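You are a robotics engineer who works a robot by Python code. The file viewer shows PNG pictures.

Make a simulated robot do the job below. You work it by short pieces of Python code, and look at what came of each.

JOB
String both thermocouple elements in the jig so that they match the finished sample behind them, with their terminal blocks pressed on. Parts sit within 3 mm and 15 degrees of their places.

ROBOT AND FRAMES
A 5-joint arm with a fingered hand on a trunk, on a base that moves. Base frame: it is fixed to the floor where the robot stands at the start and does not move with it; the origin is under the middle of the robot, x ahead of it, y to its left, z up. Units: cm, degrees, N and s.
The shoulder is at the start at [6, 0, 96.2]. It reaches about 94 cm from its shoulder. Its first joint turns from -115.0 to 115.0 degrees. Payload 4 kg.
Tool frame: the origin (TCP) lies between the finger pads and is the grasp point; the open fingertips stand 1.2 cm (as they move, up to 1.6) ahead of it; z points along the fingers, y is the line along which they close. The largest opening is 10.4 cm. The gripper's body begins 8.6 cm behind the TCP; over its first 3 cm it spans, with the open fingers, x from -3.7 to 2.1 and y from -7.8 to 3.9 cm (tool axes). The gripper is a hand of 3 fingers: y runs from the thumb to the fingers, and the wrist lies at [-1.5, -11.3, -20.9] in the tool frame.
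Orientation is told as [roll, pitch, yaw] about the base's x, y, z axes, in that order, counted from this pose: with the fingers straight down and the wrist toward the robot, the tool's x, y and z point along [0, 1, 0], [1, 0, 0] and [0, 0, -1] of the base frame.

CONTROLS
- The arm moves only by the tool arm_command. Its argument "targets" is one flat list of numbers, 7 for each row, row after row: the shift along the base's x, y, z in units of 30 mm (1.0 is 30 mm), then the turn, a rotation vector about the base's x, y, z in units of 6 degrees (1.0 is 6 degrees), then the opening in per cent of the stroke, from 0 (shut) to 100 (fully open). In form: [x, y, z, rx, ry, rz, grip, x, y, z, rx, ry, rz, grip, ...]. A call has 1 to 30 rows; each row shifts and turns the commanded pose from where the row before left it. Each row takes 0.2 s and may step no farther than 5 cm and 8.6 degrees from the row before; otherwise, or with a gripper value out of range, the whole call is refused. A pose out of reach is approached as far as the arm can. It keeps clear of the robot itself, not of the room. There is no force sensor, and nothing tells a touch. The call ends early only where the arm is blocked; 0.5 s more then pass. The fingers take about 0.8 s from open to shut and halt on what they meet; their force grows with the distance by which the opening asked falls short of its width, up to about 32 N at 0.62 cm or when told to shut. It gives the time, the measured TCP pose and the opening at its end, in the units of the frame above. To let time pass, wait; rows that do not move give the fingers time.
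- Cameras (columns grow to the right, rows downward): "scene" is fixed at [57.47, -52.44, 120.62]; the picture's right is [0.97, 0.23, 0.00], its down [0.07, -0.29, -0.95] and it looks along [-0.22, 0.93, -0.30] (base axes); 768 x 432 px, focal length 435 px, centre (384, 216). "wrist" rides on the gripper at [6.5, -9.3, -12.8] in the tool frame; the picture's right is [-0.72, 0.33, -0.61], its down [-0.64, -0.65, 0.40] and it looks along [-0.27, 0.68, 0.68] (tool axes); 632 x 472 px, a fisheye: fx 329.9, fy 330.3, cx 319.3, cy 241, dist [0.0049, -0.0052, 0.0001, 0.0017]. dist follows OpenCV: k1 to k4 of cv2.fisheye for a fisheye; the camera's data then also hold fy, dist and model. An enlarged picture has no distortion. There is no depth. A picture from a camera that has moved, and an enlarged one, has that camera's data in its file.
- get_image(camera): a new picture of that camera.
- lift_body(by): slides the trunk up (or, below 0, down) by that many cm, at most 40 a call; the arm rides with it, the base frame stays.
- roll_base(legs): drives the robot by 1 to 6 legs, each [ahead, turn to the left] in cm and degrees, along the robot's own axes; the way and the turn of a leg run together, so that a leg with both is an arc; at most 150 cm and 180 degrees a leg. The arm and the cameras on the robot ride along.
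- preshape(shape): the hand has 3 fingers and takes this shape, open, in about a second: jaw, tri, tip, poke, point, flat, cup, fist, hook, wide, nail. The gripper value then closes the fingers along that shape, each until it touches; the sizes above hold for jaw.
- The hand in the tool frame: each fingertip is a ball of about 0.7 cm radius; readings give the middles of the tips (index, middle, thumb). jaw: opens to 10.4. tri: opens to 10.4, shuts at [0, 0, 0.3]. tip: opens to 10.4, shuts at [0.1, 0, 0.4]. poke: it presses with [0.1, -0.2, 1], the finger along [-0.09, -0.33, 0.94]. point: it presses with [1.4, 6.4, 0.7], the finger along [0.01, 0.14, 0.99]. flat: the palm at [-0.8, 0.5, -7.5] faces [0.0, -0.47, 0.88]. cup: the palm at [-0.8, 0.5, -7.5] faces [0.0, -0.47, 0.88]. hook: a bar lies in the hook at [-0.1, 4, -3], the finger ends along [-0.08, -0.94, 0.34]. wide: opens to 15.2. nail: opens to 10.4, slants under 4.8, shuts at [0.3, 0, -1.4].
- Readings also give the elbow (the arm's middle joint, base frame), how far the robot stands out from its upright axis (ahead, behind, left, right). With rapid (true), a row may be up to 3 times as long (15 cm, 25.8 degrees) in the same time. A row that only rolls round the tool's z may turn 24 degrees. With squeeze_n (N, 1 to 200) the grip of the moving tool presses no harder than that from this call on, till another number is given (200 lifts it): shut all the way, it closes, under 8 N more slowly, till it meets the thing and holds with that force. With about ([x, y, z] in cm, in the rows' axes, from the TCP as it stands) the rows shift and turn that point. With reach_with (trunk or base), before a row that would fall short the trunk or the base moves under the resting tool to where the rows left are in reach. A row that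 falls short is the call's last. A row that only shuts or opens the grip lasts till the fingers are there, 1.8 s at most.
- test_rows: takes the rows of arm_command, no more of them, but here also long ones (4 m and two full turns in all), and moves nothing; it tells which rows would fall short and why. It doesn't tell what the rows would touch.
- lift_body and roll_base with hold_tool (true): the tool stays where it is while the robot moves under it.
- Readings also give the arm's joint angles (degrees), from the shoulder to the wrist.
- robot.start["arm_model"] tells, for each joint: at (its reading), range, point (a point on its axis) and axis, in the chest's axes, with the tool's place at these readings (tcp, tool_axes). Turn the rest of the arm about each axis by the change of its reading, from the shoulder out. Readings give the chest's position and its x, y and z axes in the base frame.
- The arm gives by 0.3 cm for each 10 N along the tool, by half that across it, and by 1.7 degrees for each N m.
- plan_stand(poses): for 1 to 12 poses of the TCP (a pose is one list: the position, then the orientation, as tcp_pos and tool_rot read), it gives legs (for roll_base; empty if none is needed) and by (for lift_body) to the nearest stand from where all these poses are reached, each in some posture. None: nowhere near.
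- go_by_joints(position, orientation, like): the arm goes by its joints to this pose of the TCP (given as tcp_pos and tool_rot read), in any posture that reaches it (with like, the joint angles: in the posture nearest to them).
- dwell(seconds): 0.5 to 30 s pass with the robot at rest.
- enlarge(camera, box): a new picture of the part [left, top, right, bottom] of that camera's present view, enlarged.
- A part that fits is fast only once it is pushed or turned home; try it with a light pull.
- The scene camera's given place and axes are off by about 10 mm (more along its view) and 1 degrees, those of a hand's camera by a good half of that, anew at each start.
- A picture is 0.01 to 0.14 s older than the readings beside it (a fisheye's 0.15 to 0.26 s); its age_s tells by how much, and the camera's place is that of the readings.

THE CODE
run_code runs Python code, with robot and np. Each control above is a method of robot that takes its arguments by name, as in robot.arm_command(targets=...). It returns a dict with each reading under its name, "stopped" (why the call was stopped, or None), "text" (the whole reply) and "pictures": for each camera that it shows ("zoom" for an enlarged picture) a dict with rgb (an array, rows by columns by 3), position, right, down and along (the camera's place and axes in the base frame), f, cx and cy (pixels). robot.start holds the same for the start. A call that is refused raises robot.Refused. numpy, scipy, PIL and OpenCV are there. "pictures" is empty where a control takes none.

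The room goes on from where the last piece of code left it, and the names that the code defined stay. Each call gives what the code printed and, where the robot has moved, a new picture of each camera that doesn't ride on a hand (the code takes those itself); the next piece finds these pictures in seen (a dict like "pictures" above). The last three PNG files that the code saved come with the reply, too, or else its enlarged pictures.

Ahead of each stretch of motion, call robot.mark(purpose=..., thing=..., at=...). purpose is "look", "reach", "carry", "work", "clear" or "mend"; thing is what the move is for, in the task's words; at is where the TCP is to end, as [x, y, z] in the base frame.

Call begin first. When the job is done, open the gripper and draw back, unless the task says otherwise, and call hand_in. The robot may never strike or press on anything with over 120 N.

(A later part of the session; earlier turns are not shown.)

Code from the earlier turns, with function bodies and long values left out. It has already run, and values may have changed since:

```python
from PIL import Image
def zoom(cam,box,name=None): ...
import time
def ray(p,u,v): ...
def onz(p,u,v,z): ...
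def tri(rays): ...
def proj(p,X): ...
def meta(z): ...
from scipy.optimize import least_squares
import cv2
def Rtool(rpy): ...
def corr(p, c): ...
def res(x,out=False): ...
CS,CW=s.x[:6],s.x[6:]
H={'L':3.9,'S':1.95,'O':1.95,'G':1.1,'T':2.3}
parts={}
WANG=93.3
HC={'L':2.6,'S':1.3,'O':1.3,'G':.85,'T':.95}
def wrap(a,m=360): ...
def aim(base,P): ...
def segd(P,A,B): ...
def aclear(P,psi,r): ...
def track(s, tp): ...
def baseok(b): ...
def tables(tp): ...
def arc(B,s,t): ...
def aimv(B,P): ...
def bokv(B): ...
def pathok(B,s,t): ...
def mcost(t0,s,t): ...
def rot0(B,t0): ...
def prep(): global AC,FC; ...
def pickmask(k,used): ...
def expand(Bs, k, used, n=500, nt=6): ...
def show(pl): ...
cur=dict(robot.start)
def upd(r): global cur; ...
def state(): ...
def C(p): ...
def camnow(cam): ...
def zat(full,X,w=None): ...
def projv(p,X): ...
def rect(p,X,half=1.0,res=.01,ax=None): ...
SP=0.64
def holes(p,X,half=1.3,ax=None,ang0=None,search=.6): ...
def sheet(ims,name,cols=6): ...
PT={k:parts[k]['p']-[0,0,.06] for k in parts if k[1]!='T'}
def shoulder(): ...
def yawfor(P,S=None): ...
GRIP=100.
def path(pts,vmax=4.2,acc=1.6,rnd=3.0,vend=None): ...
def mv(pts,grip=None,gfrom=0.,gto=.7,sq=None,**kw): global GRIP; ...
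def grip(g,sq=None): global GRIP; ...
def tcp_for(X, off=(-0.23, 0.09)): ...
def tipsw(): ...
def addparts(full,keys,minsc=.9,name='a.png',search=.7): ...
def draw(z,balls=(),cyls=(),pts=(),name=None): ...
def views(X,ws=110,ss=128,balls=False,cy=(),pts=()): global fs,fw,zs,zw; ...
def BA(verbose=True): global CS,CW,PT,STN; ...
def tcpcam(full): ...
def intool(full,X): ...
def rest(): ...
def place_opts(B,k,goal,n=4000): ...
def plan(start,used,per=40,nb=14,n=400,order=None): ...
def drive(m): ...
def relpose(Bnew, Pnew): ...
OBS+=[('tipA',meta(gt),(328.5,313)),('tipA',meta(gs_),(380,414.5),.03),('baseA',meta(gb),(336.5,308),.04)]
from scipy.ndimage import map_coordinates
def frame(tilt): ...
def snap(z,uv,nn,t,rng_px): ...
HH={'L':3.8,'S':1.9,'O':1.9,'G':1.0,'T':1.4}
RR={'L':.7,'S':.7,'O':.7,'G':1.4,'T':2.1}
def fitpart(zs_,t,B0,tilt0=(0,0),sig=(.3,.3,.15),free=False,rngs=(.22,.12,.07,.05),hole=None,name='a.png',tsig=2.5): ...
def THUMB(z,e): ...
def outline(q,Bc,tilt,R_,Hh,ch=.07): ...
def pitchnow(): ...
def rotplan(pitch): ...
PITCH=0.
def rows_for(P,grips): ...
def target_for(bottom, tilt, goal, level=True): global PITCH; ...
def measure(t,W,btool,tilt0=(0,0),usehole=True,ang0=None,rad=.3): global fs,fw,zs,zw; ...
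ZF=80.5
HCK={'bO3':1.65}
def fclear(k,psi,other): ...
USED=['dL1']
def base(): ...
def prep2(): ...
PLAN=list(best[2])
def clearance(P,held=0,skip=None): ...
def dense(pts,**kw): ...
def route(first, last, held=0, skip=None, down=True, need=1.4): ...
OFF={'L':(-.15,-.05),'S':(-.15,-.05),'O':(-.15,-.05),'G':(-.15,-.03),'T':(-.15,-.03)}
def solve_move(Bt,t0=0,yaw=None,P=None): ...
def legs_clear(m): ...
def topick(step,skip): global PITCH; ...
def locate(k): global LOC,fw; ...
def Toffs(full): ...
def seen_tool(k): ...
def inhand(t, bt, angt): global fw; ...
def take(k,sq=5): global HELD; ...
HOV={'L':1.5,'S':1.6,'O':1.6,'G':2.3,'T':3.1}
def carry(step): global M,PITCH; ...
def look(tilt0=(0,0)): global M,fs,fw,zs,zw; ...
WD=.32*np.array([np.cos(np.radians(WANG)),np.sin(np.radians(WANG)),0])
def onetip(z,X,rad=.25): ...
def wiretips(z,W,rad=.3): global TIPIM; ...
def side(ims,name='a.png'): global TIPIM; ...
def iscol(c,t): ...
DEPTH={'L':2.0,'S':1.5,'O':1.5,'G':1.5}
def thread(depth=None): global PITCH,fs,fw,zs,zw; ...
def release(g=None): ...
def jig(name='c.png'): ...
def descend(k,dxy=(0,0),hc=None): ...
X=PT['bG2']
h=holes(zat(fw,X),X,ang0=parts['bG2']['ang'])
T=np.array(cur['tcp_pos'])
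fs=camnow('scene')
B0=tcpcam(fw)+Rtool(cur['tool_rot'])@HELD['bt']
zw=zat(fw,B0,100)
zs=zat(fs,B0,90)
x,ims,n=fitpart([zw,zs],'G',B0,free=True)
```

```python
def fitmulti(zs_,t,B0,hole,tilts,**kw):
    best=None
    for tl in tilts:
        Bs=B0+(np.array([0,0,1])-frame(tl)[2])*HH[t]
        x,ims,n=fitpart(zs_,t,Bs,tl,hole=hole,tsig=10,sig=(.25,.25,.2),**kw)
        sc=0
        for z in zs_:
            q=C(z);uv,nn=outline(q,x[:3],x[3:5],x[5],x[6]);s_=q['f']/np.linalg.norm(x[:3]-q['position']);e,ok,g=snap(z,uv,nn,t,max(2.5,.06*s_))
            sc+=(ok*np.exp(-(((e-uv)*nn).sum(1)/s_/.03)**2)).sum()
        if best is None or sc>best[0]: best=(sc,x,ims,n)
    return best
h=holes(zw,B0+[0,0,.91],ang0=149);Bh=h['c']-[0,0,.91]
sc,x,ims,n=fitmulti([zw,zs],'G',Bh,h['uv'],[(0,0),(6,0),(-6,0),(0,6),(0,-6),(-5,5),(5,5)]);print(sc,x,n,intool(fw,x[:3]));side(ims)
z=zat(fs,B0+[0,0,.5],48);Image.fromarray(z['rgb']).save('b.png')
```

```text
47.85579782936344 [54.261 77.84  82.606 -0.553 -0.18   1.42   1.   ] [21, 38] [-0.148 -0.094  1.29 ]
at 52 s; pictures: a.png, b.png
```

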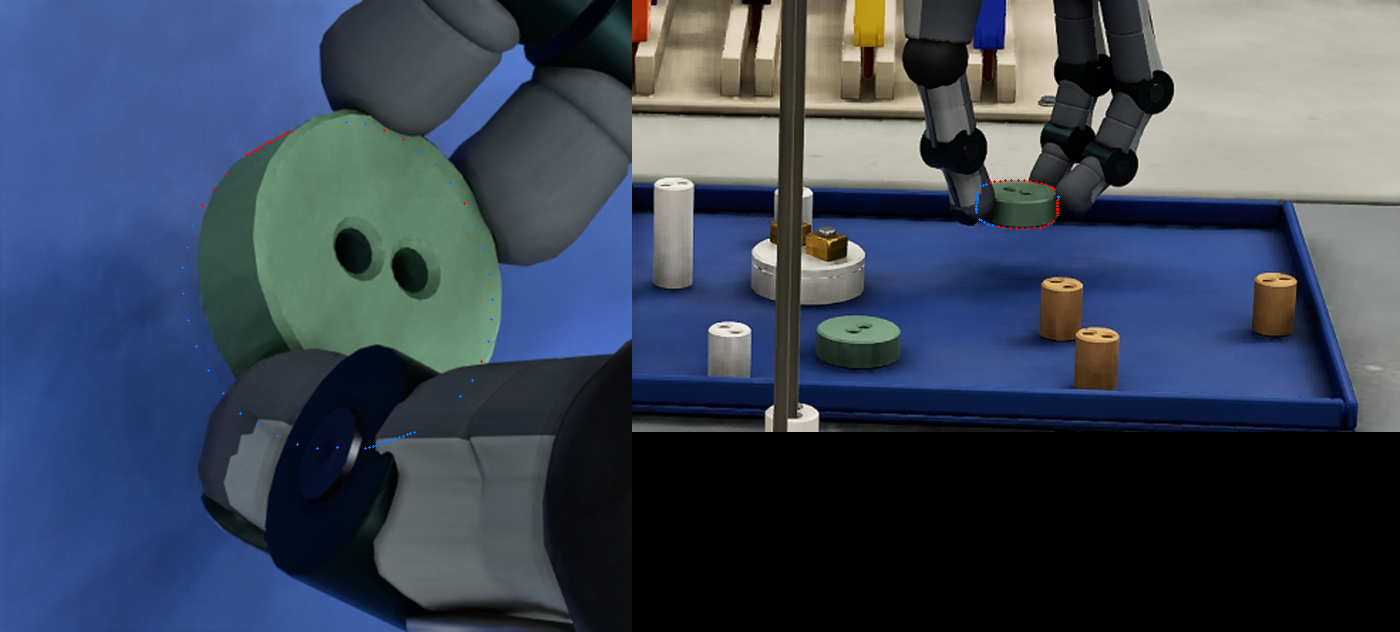

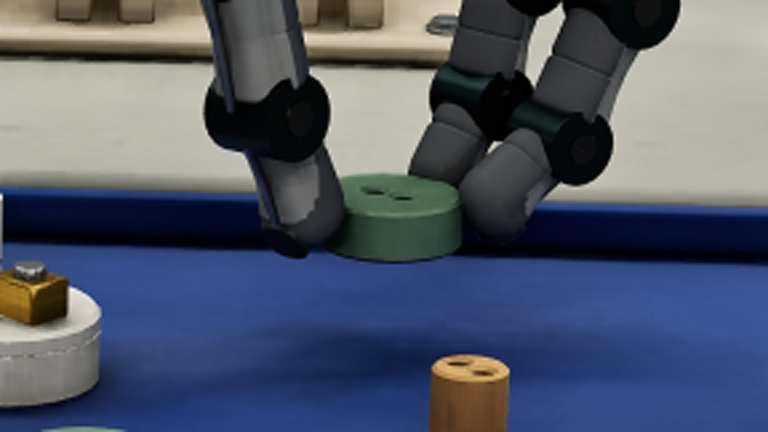

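```python
def iscol(c,t):
    c=np.asarray(c,float);r,g,b=c[...,0],c[...,1],c[...,2]
    if t=='O': return (r>1.25*b+8)&(r>g*1.12)&(r>40)
    if t=='G': return (g>r*1.13)&(g>b*.9)&(g>28)
    return (c.min(-1)>70)&(r>=b*.96)&(r<b*1.35)&(g<r*1.1)
x,ims,n=fitpart([zw],'G',Bh,hole=h['uv'],tsig=6,sig=(.25,.25,.05));print(x,n,intool(fw,x[:3]));Image.fromarray(ims[0]).save('b.png')
HOV.update(L=1.8,S=1.8,O=1.8,G=2.6,T=3.4)
M=carry(PLAN[0])
```

```text
[54.378 77.877 82.652 -0.754  1.411  1.42   1.   ] [36] [-0.191  0.02   1.245]
goal -16.9 r 62.1 q1 -62.4 [  0.  -26.2 -20.8] [48.9 33.9]
err [ 0.05 -0.12 -0.  ] t 56.1 tcp [63.02, 39.52, 109.44] rot [-0.1, 0.0, 3.8] gap 2.21 base [-2.04, 39.16, -58.4] chest [-2.23, 39.04, 110.21] q [-61.9, 22.6, 0.0, 88.8, 0.0, 31.5, -0.2]
in hand: turn 0.5 sc 0.93 top [-0.17  0.01  0.33] gap 2.21 [[0.63, 1.75, 0.42], [-1.09, 1.73, 0.51], [-0.04, -1.79, 0.3]]
drive [[-26.9, -21.1]] off [-0.3 -0.6  0.5]
t 58.4 tcp [49.12, 40.71, 109.41] rot [-0.1, 0.0, -17.1] gap 2.39 base [-11.96, 63.58, -79.0] chest [-11.87, 63.57, 110.06] q [-61.9, 22.7, 0.0, 88.9, 0.0, 31.4, -0.2]
err [-0.08  0.02 -0.08] t 59.4 tcp [49.47, 41.09, 108.55] rot [-0.1, 0.0, -16.7] gap 2.39 base [-11.96, 63.57, -79.0] chest [-11.87, 63.58, 110.06] q [-62.3, 23.5, 0.0, 89.0, 0.0, 30.4, -0.2]
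tips [([0.08, 0.0], 0), ([0.14, 0.17], 0)] holes ang 92.4 sc 0.95 yaw err -0.9 tilt [-0.8  3.9] [38, 19] tool [-0.22 -0.05  1.19] | tips sc 0 shift [0. 0. 0.] | wire-bottom [ 0.2   0.18 -2.59]
at 60 s; pictures: scene, b.png, a.png
```

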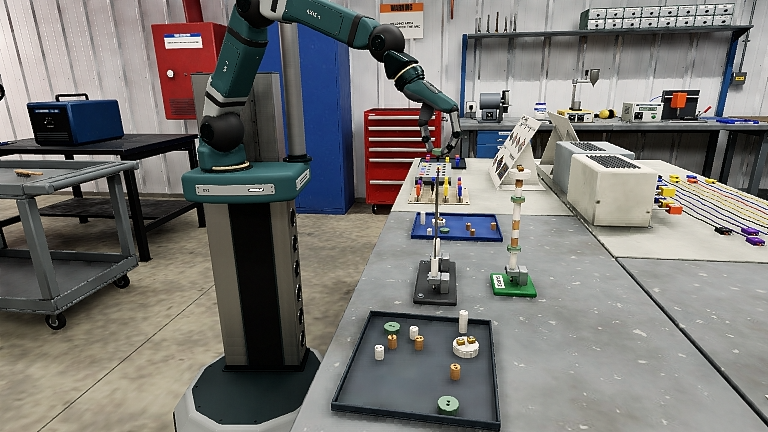

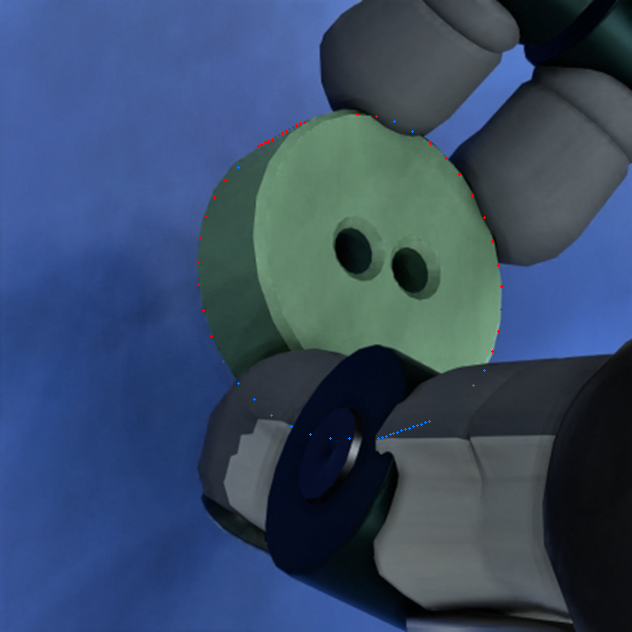

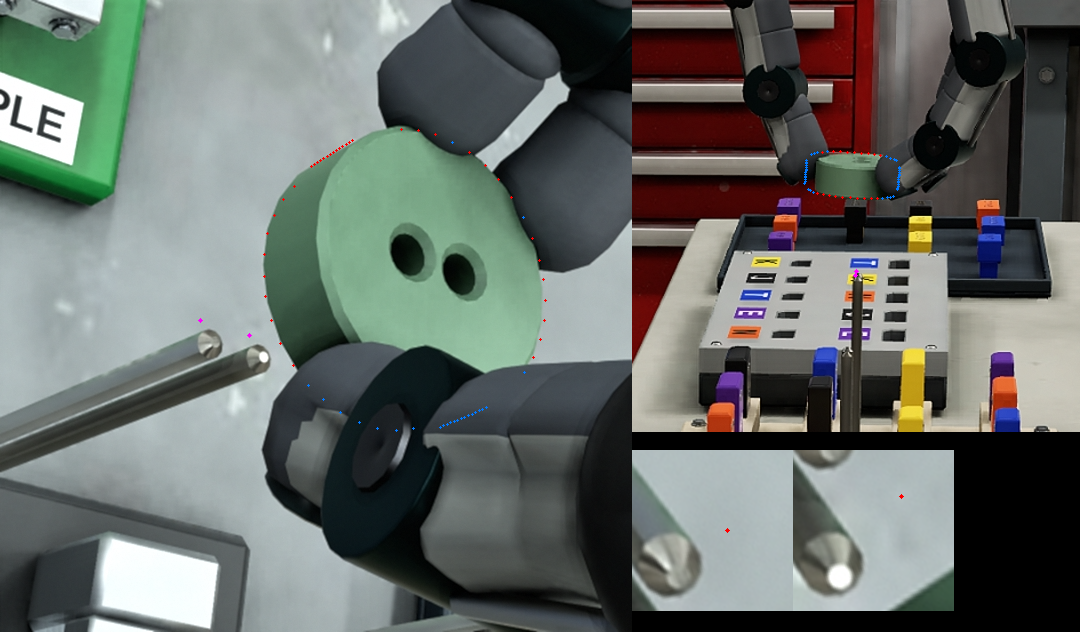

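```python
def tipmap(z,X):
    im,g=rect(z,X,.65,.005);I=cv2.GaussianBlur(im.astype(np.float32).min(2),(0,0),1);n=len(g);jj,ii=np.meshgrid(np.arange(n),np.arange(n))
    A=np.linspace(0,2*np.pi,16,endpoint=False);smp=lambda r,a:map_coordinates(I,[ii+r*np.sin(a)/.005,jj+r*np.cos(a)/.005],order=1,mode='nearest')
    inn=np.array([smp(.04,a) for a in A]);out=np.array([smp(.08,a) for a in A]);d=np.sort(inn-out,0)
    return cv2.GaussianBlur((d[2:10].mean(0)-2*inn.std(0)).astype(np.float32),(0,0),1.5),im,g
TIPSET=None
def wiretips(z,W,rad=.5):
    global TIPIM
    (D1,i1,g),(D2,i2,_)=[tipmap(z,W+sg*WD) for sg in(1,-1)];xx,yy=np.meshgrid(g,g[::-1])
    D=np.maximum(D1,0)+np.maximum(D2,0)-25*(xx**2+yy**2)/.25;D[np.hypot(xx,yy)>.52]=-99;j=np.unravel_index(D.argmax(),D.shape)
    if TIPSET is not None: j=(int(round((.65-TIPSET[1])/.005)),int(round((.65+TIPSET[0])/.005)))
    for i_ in(i1,i2): cv2.circle(i_,(int(j[1]),int(j[0])),3,(255,0,0),-1)
    TIPIM=np.concatenate([cv2.resize(i_,(161,161),interpolation=cv2.INTER_AREA) for i_ in(i1,i2)],1);print('tips',round(xx[j],2),round(yy[j],2),int(D1[j]),int(D2[j]),end=' ')
    return W+[xx[j],yy[j],0],(99 if TIPSET is not None else max(D1[j],0)+max(D2[j],0)),None
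M=look()
```

```text
tips -0.17 -0.23 -6 99 holes ang 92.4 sc 0.95 yaw err -0.9 tilt [-0.1  4.6] [37, 34] tool [-0.22  0.    1.22] | tips sc 99 shift [ 0.19  0.21 -0.04] | wire-bottom [-0.03 -0.02 -2.51]
at 60 s; pictures: a.png
```

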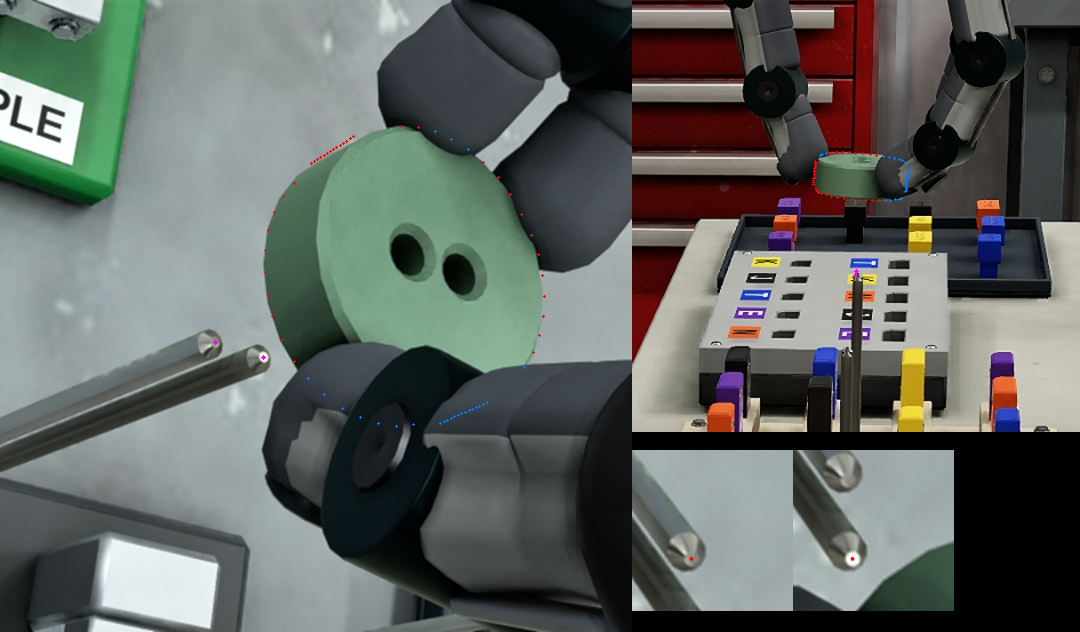

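```python
def wirelines(z,W):
    q=C(z);v=W-q['position'];v[2]=0;v/=np.linalg.norm(v);s=np.array([-v[1],v[0],0]);u=np.arange(-1.2,1.2001,.01);hs=np.arange(-3.6,-1.0,.05)
    uv=projv(q,W+u[None,:,None]*s+hs[:,None,None]*np.array([0,0,1.]))-.5;inb=(uv.min((1,2))>1)&(uv.max((1,2))<630)
    I=cv2.remap(z['rgb'],uv[...,0].astype(np.float32),uv[...,1].astype(np.float32),cv2.INTER_LINEAR).astype(np.float32)[inb]
    G=np.linalg.norm(np.gradient(cv2.GaussianBlur(I,(0,0),1),axis=1),axis=-1);G=np.minimum(G,10).mean(0);e=abs(WD@s)
    o=np.arange(-.5,.501,.005);ed=[-e-.155,e+.155];sc=sum(np.interp(o+a,u,G) for a in ed)
    if e>.17: sc=sc+sum(np.interp(o+a,u,G) for a in(-e+.155,e-.155))
    sc=sc-sum(np.interp(o+a,u,G) for a in(-e-.26,e+.26))
    return o[sc.argmax()],s,sc.max()
def look2():
    global fw,fs,zw,zs,M
    t=HELD['k'][1];W=M['W'];bt=M['bt'];tilt0=M['tilt2']
    fw=camnow('wrist');fs=camnow('scene');Rt=Rtool(cur['tool_rot']);zl=zat(fw,W-[0,0,1.8],80);o,s,sc=wirelines(zl,W);d=-o*s
    B0=tcpcam(fw)+d+Rt@bt;zw=zat(fw,B0+[0,0,HH[t]/2-.6],108 if t!='T' else 140);zs=zat(fs,B0,112)
    # the scene camera fixes height and x; the hand camera and the wires fix the rest
    x,ims,n=fitpart([zs],t,B0,tilt0,sig=(.25,.001,.25),tsig=.5,rngs=(.3,.15,.08,.05));dx,dz=(x[:3]-B0)[[0,2]]
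    v=np.array([s[1],-s[0],0]);a=dx*v[0]/(v[0]**2+(.04/.12)**2);d=d+a*v+[0,0,dz];B0=B0+a*v+[0,0,dz]
    zw2=dict(zw);zw2['position']=zw['position']+d
    x,ims,n=fitpart([zw2,zs],t,B0,tilt0,sig=(.1,.1,.1),tsig=1.5,rngs=(.12,.08,.05))
    for i_,z_ in zip(ims,(zw2,zs)):
        for sg in(1,-1):
            for hh in np.arange(-3,.01,.5): cv2.circle(i_,tuple(np.round(projv(C(z_),W+sg*WD+[0,0,hh])-.5).astype(int)),1,(255,0,255),-1)
    ims[1]=ims[1][:,160:608];side(ims,'b.png')
    print('lines %.2f sc %.0f'%(o,sc),'shift',d.round(2),'tilt',x[3:5].round(1),n,'tool',intool(fw,x[:3]-d).round(2),'was',bt.round(2),'| wire-bottom',(W-x[:3]).round(2))
    M=dict(M,B=x[:3],tilt=x[3:5],Tt=tcpcam(fw)+d);return M
def approach(gap=.6):
    T=np.array(cur['tcp_pos']);sh=T-M['Tt'];Rt=Rtool(cur['tool_rot']);M['bt']=Rt.T@(M['B']-M['Tt']);nt=Rt.T@frame(M['tilt'])[2]
    P=target_for(M['B']+sh,M['tilt'],M['W']+sh+[0,0,gap]);mv([P],vmax=.8,acc=.6);rest()
    n_=Rtool(cur['tool_rot'])@nt;M['tilt2']=np.degrees([-n_[1],n_[0]]);return look2()
M=approach()
```

```text
err [ 0.12 -0.15  0.03] t 61.0 tcp [49.47, 40.96, 106.68] rot [-0.4, -4.2, -16.6] gap 2.38 base [-11.96, 63.57, -79.0] chest [-11.86, 63.57, 110.06] q [-62.3, 22.6, 0.0, 95.3, 0.0, 20.9, -0.4]
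lines -0.08 sc 38 shift [0.06 0.05 0.06] tilt [-1.5 -0.7] [36, 41] tool [-0.16 -0.05  1.25] was [-0.22  0.    1.22] | wire-bottom [-0.06  0.14 -0.53]
at 62 s; pictures: scene, b.png
```

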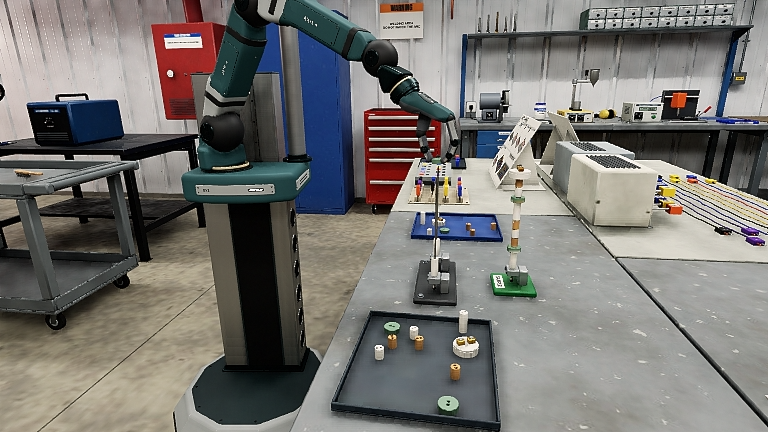

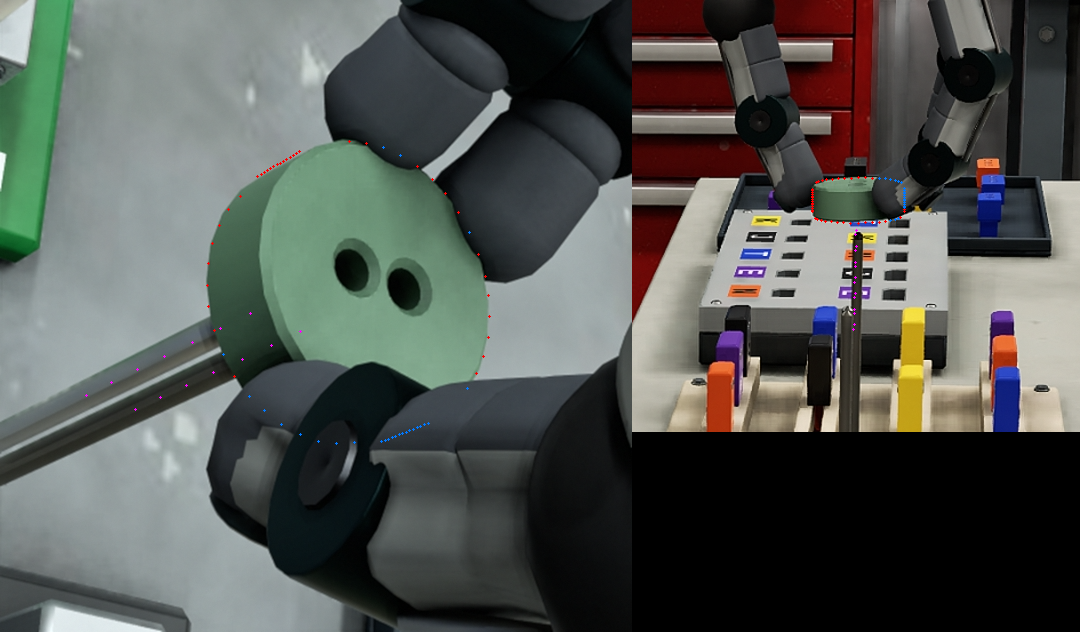

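```python
def thread(depth=None,step=.45):
    global PITCH,fw,fs,zw,zs
    t=HELD['k'][1];depth=depth or DEPTH[t];W=M['W'];d=W-M['B'];gap=-d[2];T=np.array(cur['tcp_pos']);PITCH=None
    P1=T+[d[0],d[1],-max(gap-.3,0.05)];rows=rows_for([P1],[GRIP]);rem=gap+depth-(T[2]-P1[2])
    st=[.2,.3];n2=int(np.ceil((rem-.5)/step));st+=[(rem-.5)/n2]*n2
    for s_ in st: rows+=[0,0,-float(s_)/3,0,0,0,GRIP]
    r=upd(robot.arm_command(targets=rows));rest();print('moved',(np.array(cur['tcp_pos'])-T).round(2),'asked',d[:2].round(2),round(-gap-depth,2),end=' ');state()
    fw=camnow('wrist');fs=camnow('scene');Bx=W-[0,0,depth];zw=zat(fw,Bx+[0,0,HH[t]/2],108);zs=zat(fs,Bx+[0,0,HH[t]/2],112)
    o,s,sc=wirelines(zat(fw,W-[0,0,depth+2],80),W-[0,0,depth+.3]);zw2=dict(zw);zw2['position']=zw['position']-o*s
    cy=[(Bx,RR[t]),(Bx+[0,0,HH[t]],RR[t])];side([draw(zw2,cyls=cy),draw(zs,cyls=cy)[:,160:608]])
thread()
```

```text
moved [ 0.02  0.04 -2.08] asked [-0.06  0.14] -2.03 t 63.5 tcp [49.47, 41.0, 104.61] rot [-0.2, -4.5, -16.6] gap 2.39 base [-11.96, 63.58, -79.0] chest [-11.85, 63.56, 110.06] q [-62.3, 23.8, 0.0, 97.0, 0.0, 17.8, -0.3]
at 64 s; pictures: scene, a.png
```

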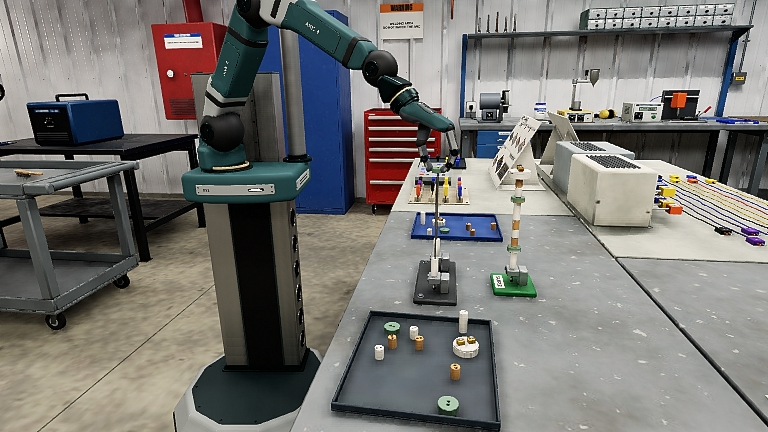

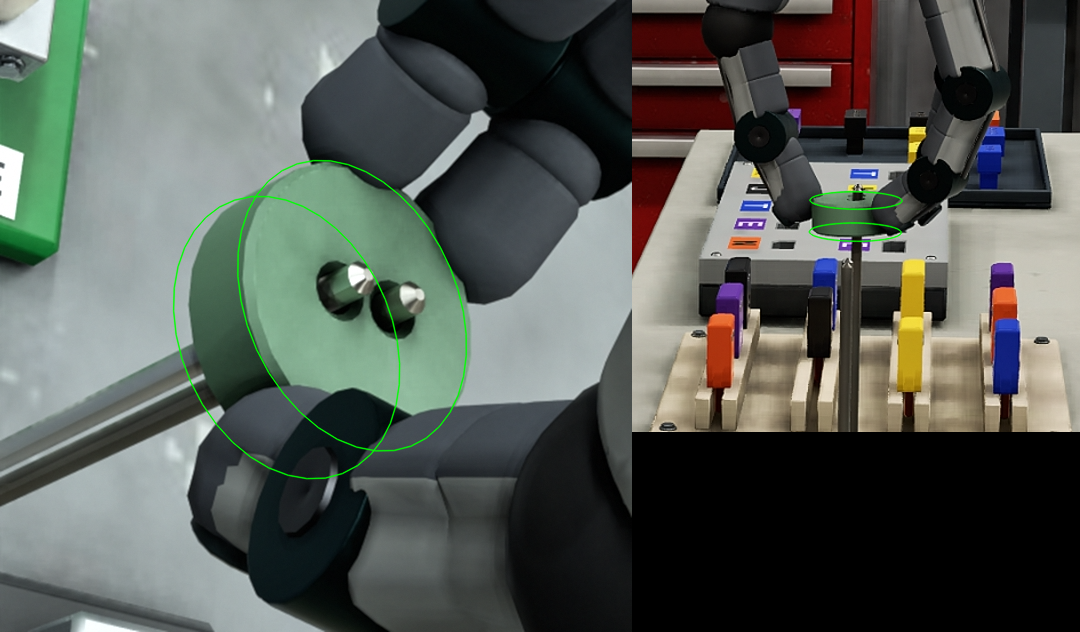

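```python
release();PLAN.pop(0)
h=topick(PLAN[0],'b');jig()
```

```text
t 64.5 tcp [49.51, 41.2, 104.67] rot [-0.2, -4.3, -16.7] gap 3.63 base [-11.96, 63.58, -79.0] chest [-11.87, 63.58, 110.06] q [-62.4, 23.7, 0.0, 97.1, 0.0, 17.8, -0.3]
[[0.51, 2.65, 0.41], [-1.0, 2.65, 0.41], [-0.02, -2.58, 0.33]]
bO1 psi 10.4 r 68.2 q1 -89.4 fc 2.59 arm 19.8
err [-0.28  0.02 -0.09] t 67.6 tcp [55.76, 71.42, 86.61] rot [0.1, 0.2, 10.3] gap 2.31 base [-11.96, 63.58, -79.0] chest [-11.88, 63.58, 110.06] q [-89.5, 49.5, 0.0, 83.9, 0.0, 9.8, 0.1]
bO1 seen [-0.12 -0.14  0.  ] ang 133.9 (134.0) sc 0.97 tool [-0.29  0.16  4.49] cam-tcp [-0.08 -0.06  0.2 ]
at 68 s; pictures: scene, a.png, c.png
```

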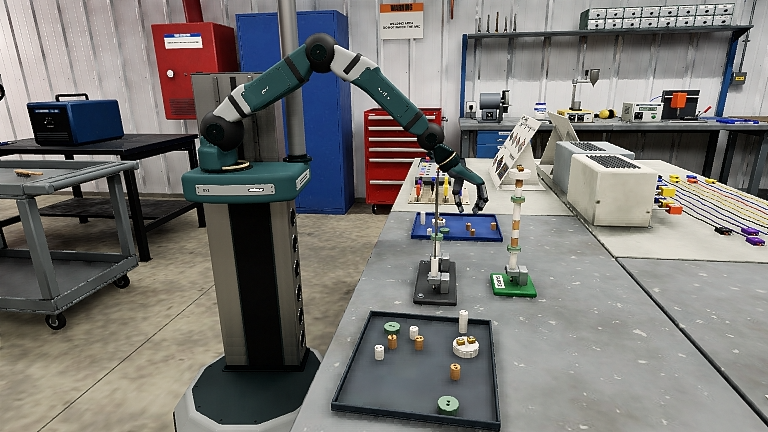

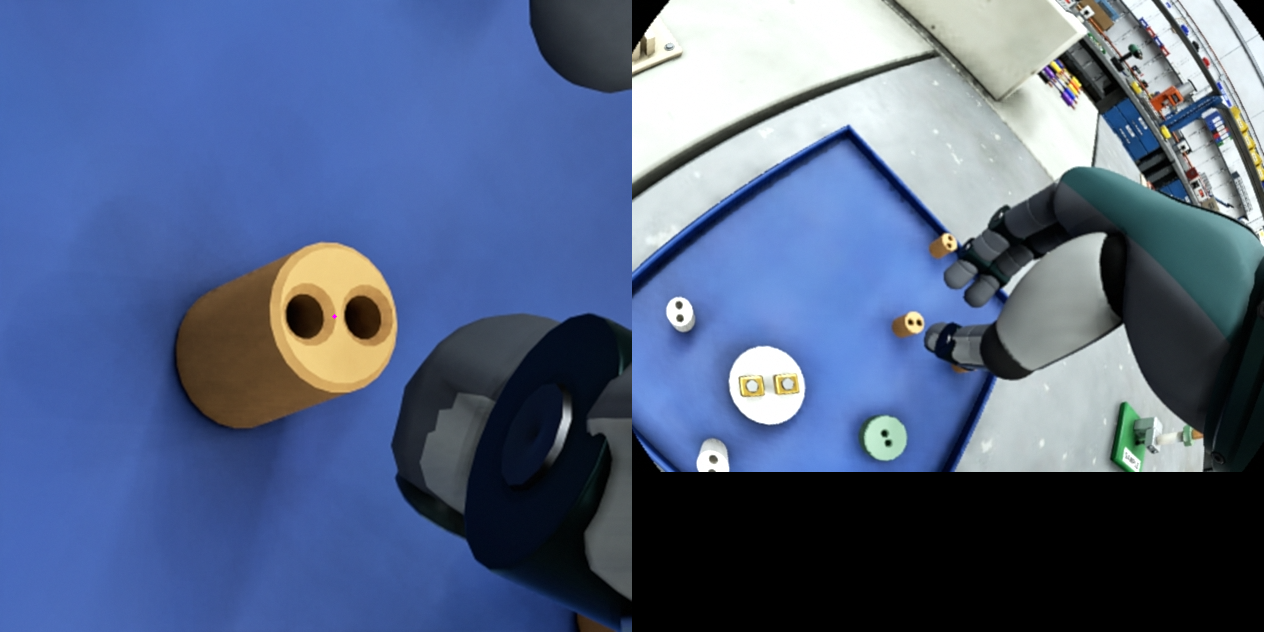

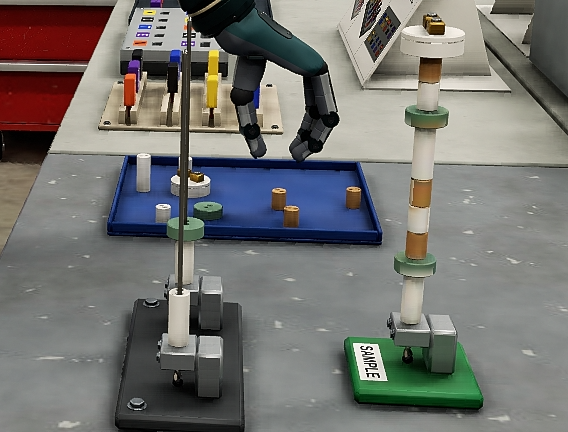

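```python
def locate(k):
    global fw,LOC,ZOFF
    fw=camnow('wrist');rays=[];Xs=[];hk=None
    for o in [k]+[o for o in parts if o[0]==k[0] and o!=k and o not in USED and o[1]!='T']:
        if o[1]=='T': continue
        u,v=proj(C(fw),PT[o])
        if o!=k and not(15<u<617 and 15<v<460): continue
        z=zat(fw,PT[o]);h=holes(z,PT[o],half=1.5,search=.7,ang0=parts[o]['ang'])
        if o==k: hk,zk=h,z;assert h['sc']>.85
        if h['sc']>.92 or o==k:
            if np.linalg.norm(h['c']-PT[o])>.65: print('moved?',o,h['c']-PT[o]);continue
            rays.append(ray(C(z),*h['uv']));Xs.append(PT[o]);OBS.append((o,meta(z),h['uv']))
            if abs(wrap(h['ang']-parts[o]['ang'],180))>3: print('turned?',o,h['ang'],parts[o]['ang'])
            parts[o]['ang']=h['ang']
    T=np.array(cur['tcp_pos']);Tc=tcpcam(fw)
    f=lambda d:np.r_[np.concatenate([np.cross(X_-o-d,v)/.04 for (o,v),X_ in zip(rays,Xs)]+[[]]),(d-(T-Tc)*.45)/[.13,.13,.07]]
    s=least_squares(f,np.zeros(3),loss='soft_l1');d=s.x;ZOFF=Tc[2]+d[2]-T[2]
    if hk is not None:
        o,v=rays[0];o=o+d;c=o+v*(PT[k][2]-o[2])/v[2];LOC=c-(Tc+d)+T
        print(k,'n',len(rays),'shift',d.round(2),'res %.2f'%(np.abs(s.fun[:-3]).max()*.04),'ang %.1f'%hk['ang'],'tool',(Rtool(cur['tool_rot']).T@(c-Tc-d)).round(2),'zoff %.2f'%ZOFF)
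        side([draw(zk,pts=[hk['c']]),fw['rgb']])
    return d
def descend(k,dxy=(0,0),hc=None):
    t=k[1];hc=hc or HCK.get(k,HC[t])
    P=tcp_for(np.r_[LOC[:2],ZF+hc+.37-ZOFF],np.array(OFF[t])+dxy)
    mv([np.r_[P[:2],max(P[2]+1.2,ZF+H[t]+2.2)],P],vmax=1.6,acc=.9,rnd=1,vend=.35)
OBS.pop();locate('bO1');descend('bO1');sc=take('bO1')
views(PT['bO1']-[0,0,.8],cy=[(PT['bO1']+[0,0,.06],.71)])
```

```text
bO1 n 3 shift [ 0.15  0.13 -0.08] res 0.03 ang 133.9 tool [-0.26  0.12  4.41] zoff 0.12
err [ 0.19 -0.12  0.08] t 69.4 tcp [56.15, 71.23, 81.83] rot [0.0, 0.2, 10.3] gap 2.31 base [-11.96, 63.58, -79.0] chest [-11.86, 63.58, 110.06] q [-89.4, 55.3, 0.0, 81.8, 0.0, 6.0, 0.0]
t 70.5 tcp [56.14, 71.23, 81.87] rot [0.0, 0.1, 10.3] gap 0.69 base [-11.96, 63.58, -79.0] chest [-11.87, 63.58, 110.06] q [-89.4, 55.2, 0.0, 81.9, 0.0, 6.0, 0.0]
[[0.65, 1.05, 0.37], [-1.1, 0.54, 0.29], [-0.07, -1.32, 0.35]]
in hand: turn 3.0 sc 0.69 top [-0.14  0.04 -0.27] gap 0.57 [[0.7, 1.09, 0.51], [-1.1, 0.54, 0.29], [-0.07, -1.32, 0.35]]
at 71 s; pictures: scene, b.png, a.png
```

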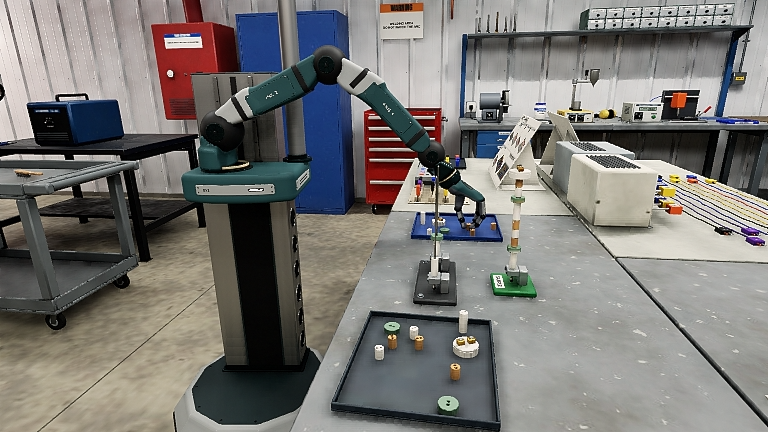

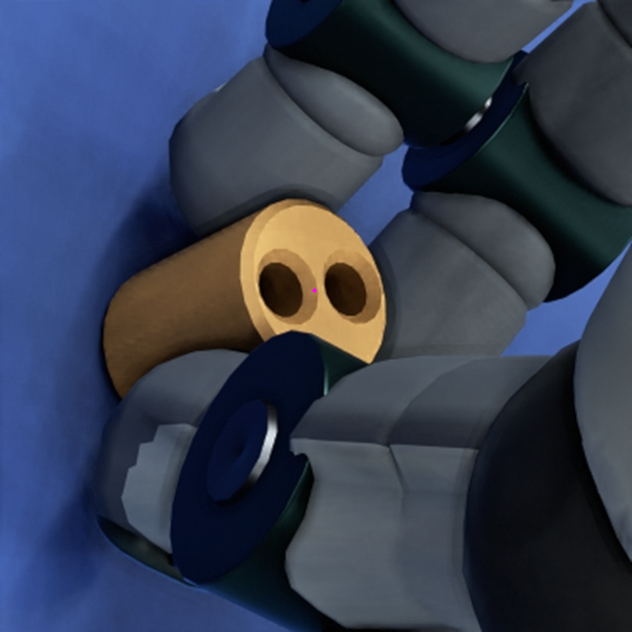

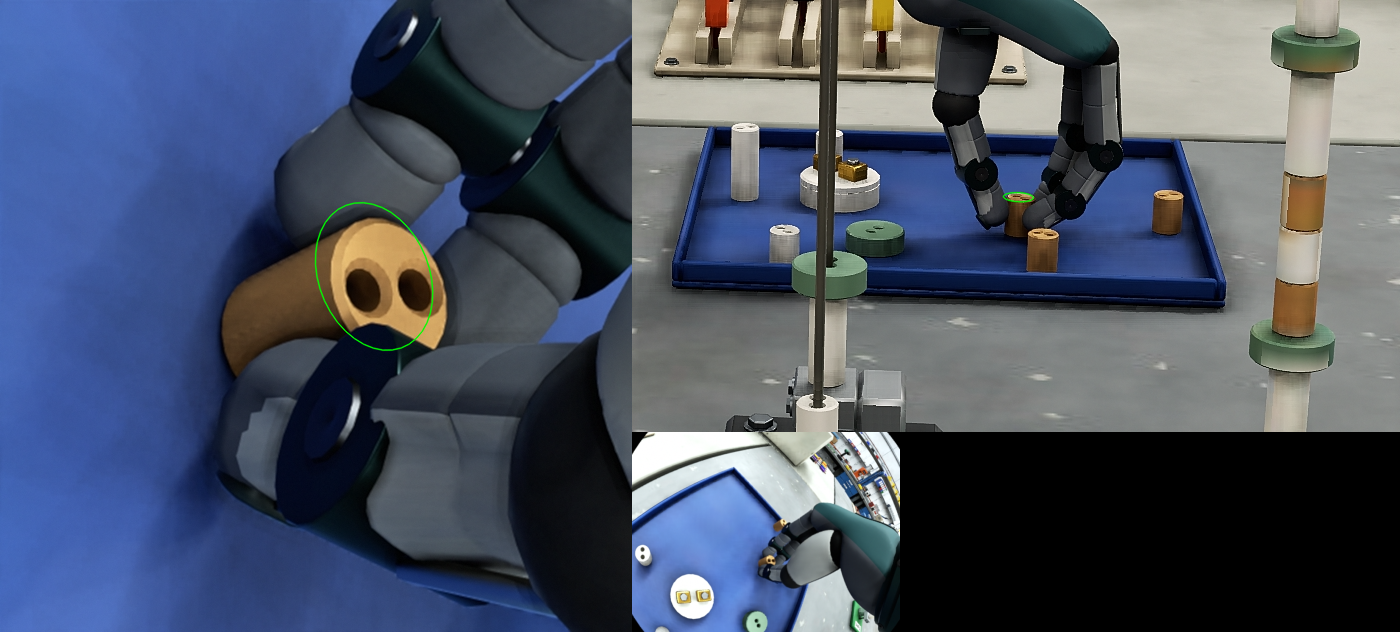

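```python
_holes=holes
def holest(p,X,half=1.3,ang0=None,search=.45,span=24):
    im,g=rect(p,X,half,.02);I=cv2.GaussianBlur(im.astype(np.float32).max(2),(0,0),1);xx,yy=np.meshgrid(g,g[::-1]);best=(-9,)
    t=np.arange(-.7,.701,.02);tx,ty=np.meshgrid(t,t[::-1])
    def dd(a,x,y):
        c,s_=np.cos(np.radians(a))*SP/2,np.sin(np.radians(a))*SP/2;return np.minimum(np.hypot(x-c,y-s_),np.hypot(x+c,y+s_))
    tm=lambda d,r=.205:1/(1+np.exp(np.clip(-(d-r)/.02,-30,30)))
    for a in ang0+np.arange(-span,span+1,4):
        d=dd(a,tx,ty);m=np.nan_to_num(cv2.matchTemplate(I,tm(d).astype(np.float32),cv2.TM_CCOEFF_NORMED,mask=(d<.29).astype(np.float32)),posinf=0,neginf=0)
        m[np.hypot(xx,yy)[35:35+m.shape[0],35:35+m.shape[1]]>search]=-1;j=np.unravel_index(m.argmax(),m.shape)
        if m[j]>best[0]: best=(m[j],xx[j[0]+35,j[1]+35],yy[j[0]+35,j[1]+35],a)
    sc,x,y,a=best;sel=dd(a,xx-x,yy-y)<.29
    def f(v):
        T_=tm(dd(v[2],xx[sel]-v[0],yy[sel]-v[1]));A=np.c_[T_,np.ones_like(T_)];return A@np.linalg.lstsq(A,I[sel],rcond=None)[0]-I[sel]
    v=least_squares(f,[x,y,a],x_scale=[.01,.01,1]).x;c=np.asarray(X)+[v[0],v[1],0]
    return dict(c=c,ang=v[2]%180,sc=sc,r=.2,uv=projv(C(p),c),vis=im)
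def holes(p,X,half=1.3,ax=None,ang0=None,search=.6):
    if search<.5: return holest(p,X,1.3,ang0,search)
    return _holes(p,X,half,ax,ang0,search)
a,tp,sc,im=inhand('O',HELD['bt'],HELD['angt']);HELD['angt']=a;HELD['bt'][:2]=tp[:2]
M=carry(PLAN[0])
```

```text
in hand: turn 3.0 sc 0.95 top [-0.14  0.04 -0.27] gap 0.57 [[0.7, 1.09, 0.51], [-1.1, 0.54, 0.29], [-0.07, -1.32, 0.35]]
goal -33.2 r 76.2 q1 -50.0 [  0.  -24.1  -4.2] [48.6 42.4]
Traceback (most recent call last):
  File "code55", line 22, in <module>
    M=carry(PLAN[0])
  File "code40", line 21, in carry
    m,E=solve_move(B2,m2[0],goal,W);psi,r_,q1=aimv(E,W);lc=legs_clear(m);print('goal %.1f r %.1f q1 %.1f'%(goal,r_,q1),m.round(1),np.round(lc,1));assert r_<75.5 and abs(q1)<109.5 and lc[0]>34.3 and lc[1]>26.5
                                                                                                                                                         ^^^^^^^^^^^^^^^^^^^^^^^^^^^^^^^^^^^^^^^^^^^^^^^^^^^^^^^
AssertionError
at 71 s; pictures: 279_zoom.png
```

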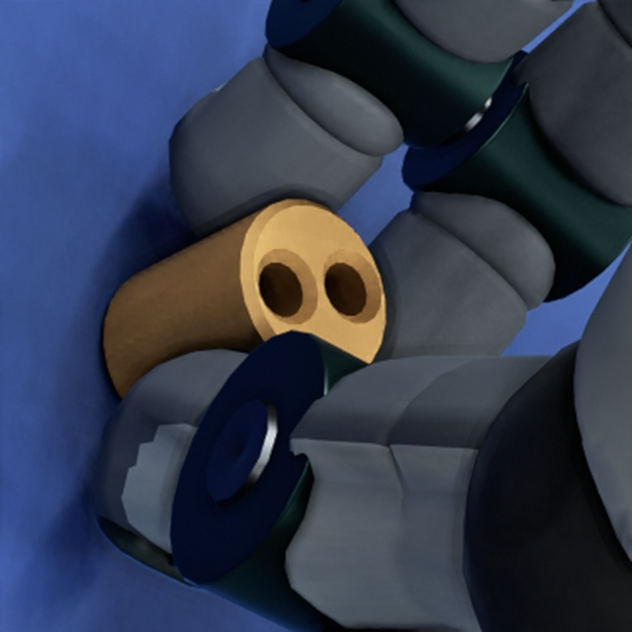

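```python
BIAS={'L':4,'S':4,'O':4,'G':0,'T':0}
def with_bias(fn):
    for k in parts: parts[k]['ang']+=BIAS[k[1]]
    try: return fn()
    finally:
        for k in parts: parts[k]['ang']-=BIAS[k[1]]
def replan(held=True,free=False,per=150):
    global PLAN
    if held:
        k=HELD['k'];goal=cur['tool_rot'][2]+wrap(WANG-HELD['angt']-cur['tool_rot'][2],180);st=place_opts(base(),k,goal);order=[s[0] for s in PLAN[1:]]
    else: st=[(0.,base(),[])];order=[s[0] for s in PLAN]
    b=with_bias(lambda:plan(st,USED,per=per,nb=1,n=400,order=order));print('same order',round(b[0]))
    if free or b[0]>1e8:
        c=with_bias(lambda:plan(st,USED,per=50,nb=36,n=300));print('free order',round(c[0]))
        if c[0]<1e8:
            o=[s[0] for s in c[2]][(1 if held else 0):];d=with_bias(lambda:plan(st,USED,per=per,nb=1,n=400,order=o));b=min([b,c,d],key=lambda l:l[0])
    assert b[0]<1e8;PLAN=list(b[2]);return b
BA(False);WA=PT['tipA'].copy();WB=PT['tipB'].copy();print(CW,CS,WA,WB,{k:PT[k].round(2) for k in PT if k[0]=='b'});prep2()
t_=time.time();show(replan(free=True));print(time.time()-t_)
```

```text
[-0.283 -0.135 -0.404 -0.342 -0.163 -0.225] [ 0.433  1.035  1.295  0.214 -1.94   0.876] [ 50.151  29.804 104.921] [ 49.38   40.801 104.907] {'bL1': array([42.26, 74.64, 84.23]), 'bS2': array([45.96, 80.61, 82.34]), 'bG2': array([54.08, 77.98, 81.45]), 'bS1': array([45.35, 64.67, 82.34]), 'bG1': array([49.34, 67.99, 81.44]), 'bO1': array([55.93, 71.22, 82.34]), 'bO2': array([57.21, 66.09, 82.34]), 'bL2': array([60.13, 73.98, 84.23]), 'bO3': array([63.02, 72.89, 82.35]), 'baseA': array([50.16, 29.85, 84.63]), 'baseB': array([49.49, 40.87, 84.66])}
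same order 2208
free order 2080
cost 2038
bO1 [0. 0. 0.] [-12.  64. -79.] psi 0 r 68 | [-12. -22.   6.] [-13.  86. -85.] psi -33 r 73
bS2 [0. 0. 0.] [-13.  86. -85.] psi -0 r 58 | [ 0. 71. 19.] [  5.  17. -66.] psi 33 r 52
bO2 [  0. -18.   0.] [ -2.  33. -66.] psi 33 r 69 | [  0. -60. -42.] [  -5.   91. -109.] psi -40 r 72
bL1 [0. 0. 0.] [  -5.   91. -109.] psi -14 r 50 | [ 0. 90. 45.] [  1.   4. -64.] psi 41 r 62
dG2 [0. 0. 0.] [  1.   4. -64.] psi -3 r 52 | [  0. -30.   0.] [-12.  31. -64.] psi 3 r 60
dO2 [  0. -16.  -0.] [-19.  45. -64.] psi -25 r 72 | [ 0. 52.  0.] [  4.  -2. -64.] psi 39 r 57
dS2 [  0. -32.   0.] [-10.  27. -64.] psi -17 r 53 | [ 0. 33. -0.] [  4.  -3. -64.] psi 40 r 58
dO3 [0. 0. 0.] [  4.  -3. -64.] psi 13 r 50 | [  0. -48. -14.] [-12.  42. -77.] psi -8 r 61
dL2 [ 0. 27. -5.] [ -7.  16. -83.] psi 5 r 63 | [ 0. 32. 25.] [  4. -14. -58.] psi 47 r 66
dG1 [0. 0. 0.] [  4. -14. -58.] psi 40 r 50 | [  0. -89. -45.] [ -10.   71. -103.] psi -31 r 71
bG1 [  0. -20.  22.] [ -9.  91. -82.] psi -18 r 60 | [ 0. 61.  1.] [ -0.  31. -81.] psi 16 r 51
dS1 [0. 0. 0.] [ -0.  31. -81.] psi -16 r 49 | [ 0. 22.  8.] [  5.  10. -73.] psi 29 r 50
dO1 [0. 0. 0.] [  5.  10. -73.] psi 6 r 39 | [  0. -43.  -1.] [ -8.  51. -74.] psi -17 r 58
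bS1 [0. 0. 0.] [ -8.  51. -74.] psi 19 r 55 | [  0. -17. -15.] [-10.  68. -89.] psi -21 r 63
bO3 [  0. -40. -19.] [  -4.  107. -108.] psi -23 r 75 | [ 0. 98. 47.] [  5.  12. -61.] psi 38 r 54
bT [  0. -23.   0.] [ -6.  32. -61.] psi 43 r 70 | [  0. -17. -29.] [-10.  49. -90.] psi -3 r 60
dT [0. 0. 0.] [-10.  49. -90.] psi -26 r 75 | [ 0. 58. 28.] [  3.  -7. -62.] psi 43 r 61
30.55487036705017
at 71 s; pictures: none, as the robot has not moved
```

```python
M=carry(PLAN[0])
```

```text
goal -33.2 r 72.8 q1 -51.8 [-11.9 -22.    5.9] [46.4 41.8]
err [-0.22  0.09 -0.03] t 75.1 tcp [54.32, 25.72, 109.71] rot [-0.1, 0.0, -27.4] gap 0.59 base [-11.96, 63.58, -79.0] chest [-11.87, 63.59, 110.06] q [-51.8, 42.2, 0.0, 56.9, 0.0, 43.9, -0.1]
in hand: turn -1.5 sc 0.95 top [-0.04  0.07 -0.27] gap 0.59 [[0.67, 1.05, 0.43], [-1.08, 0.56, 0.4], [-0.07, -1.32, 0.35]]
drive [[0.0, -6.0], [-20.4, -0.4]] off [ 0.4  0.2 -0.4]
t 77.7 tcp [48.05, 38.45, 109.74] rot [0.0, 0.0, -34.0] gap 0.66 base [-13.31, 84.12, -85.8] chest [-13.15, 83.79, 110.03] q [-51.8, 42.3, 0.0, 56.8, 0.0, 43.8, -0.1]
err [-0.03  0.09  0.07] t 78.7 tcp [49.36, 41.01, 108.32] rot [0.0, 0.0, -31.8] gap 0.66 base [-13.31, 84.12, -85.8] chest [-13.16, 83.82, 110.03] q [-54.0, 42.2, 0.0, 59.4, 0.0, 41.3, 0.0]
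tips 0.02 -0.07 -72 92 holes ang 93.2 sc 0.96 yaw err -0.1 tilt [-0.9  1. ] [41, 29] tool [-0.07  0.02  1.52] | tips sc 92 shift [-0.01  0.05 -0.03] | wire-bottom [-0.03 -0.04 -1.95]
at 79 s; pictures: scene, a.png
```

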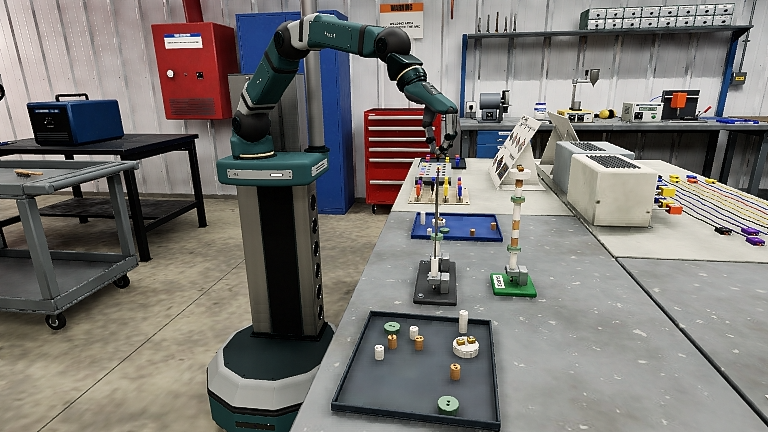

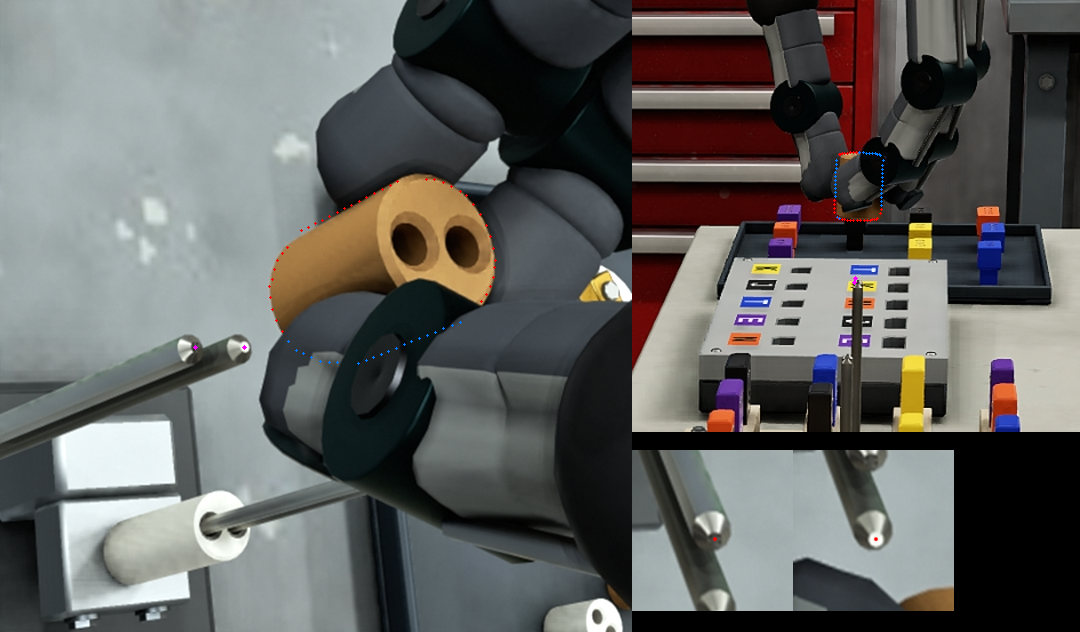

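```python
zt=zoom('scene',[424,160,452,176]);zt['cam']='scene';zt['st']=0
im=zt['rgb'].copy()
for W in(PT['tipA'],PT['tipB']):
    for sg in(1,-1): u=projv(C(zt),W+sg*WD);print(u);cv2.circle(im,tuple(np.round(u-.5).astype(int)),1,(255,0,255),-1)
print(meta(zt));Image.fromarray(cv2.resize(im[80:400,280:480],None,fx=3,fy=3,interpolation=cv2.INTER_CUBIC)).save('a.png')
```

```text
[363.31  348.969]
[361.374 360.311]
[382.387 177.727]
[380.795 186.663]
{'position': array([ 57.47, -52.44, 120.62]), 'right': array([0.973, 0.23 , 0.   ]), 'down': array([ 0.07 , -0.294, -0.953]), 'along': array([-0.219,  0.928, -0.302]), 'f': 6961.1, 'cx': -480.0, 'cy': 984.0, 'age_s': 0.065, 'cam': 'scene', 'st': 0}
at 79 s; pictures: a.png
```

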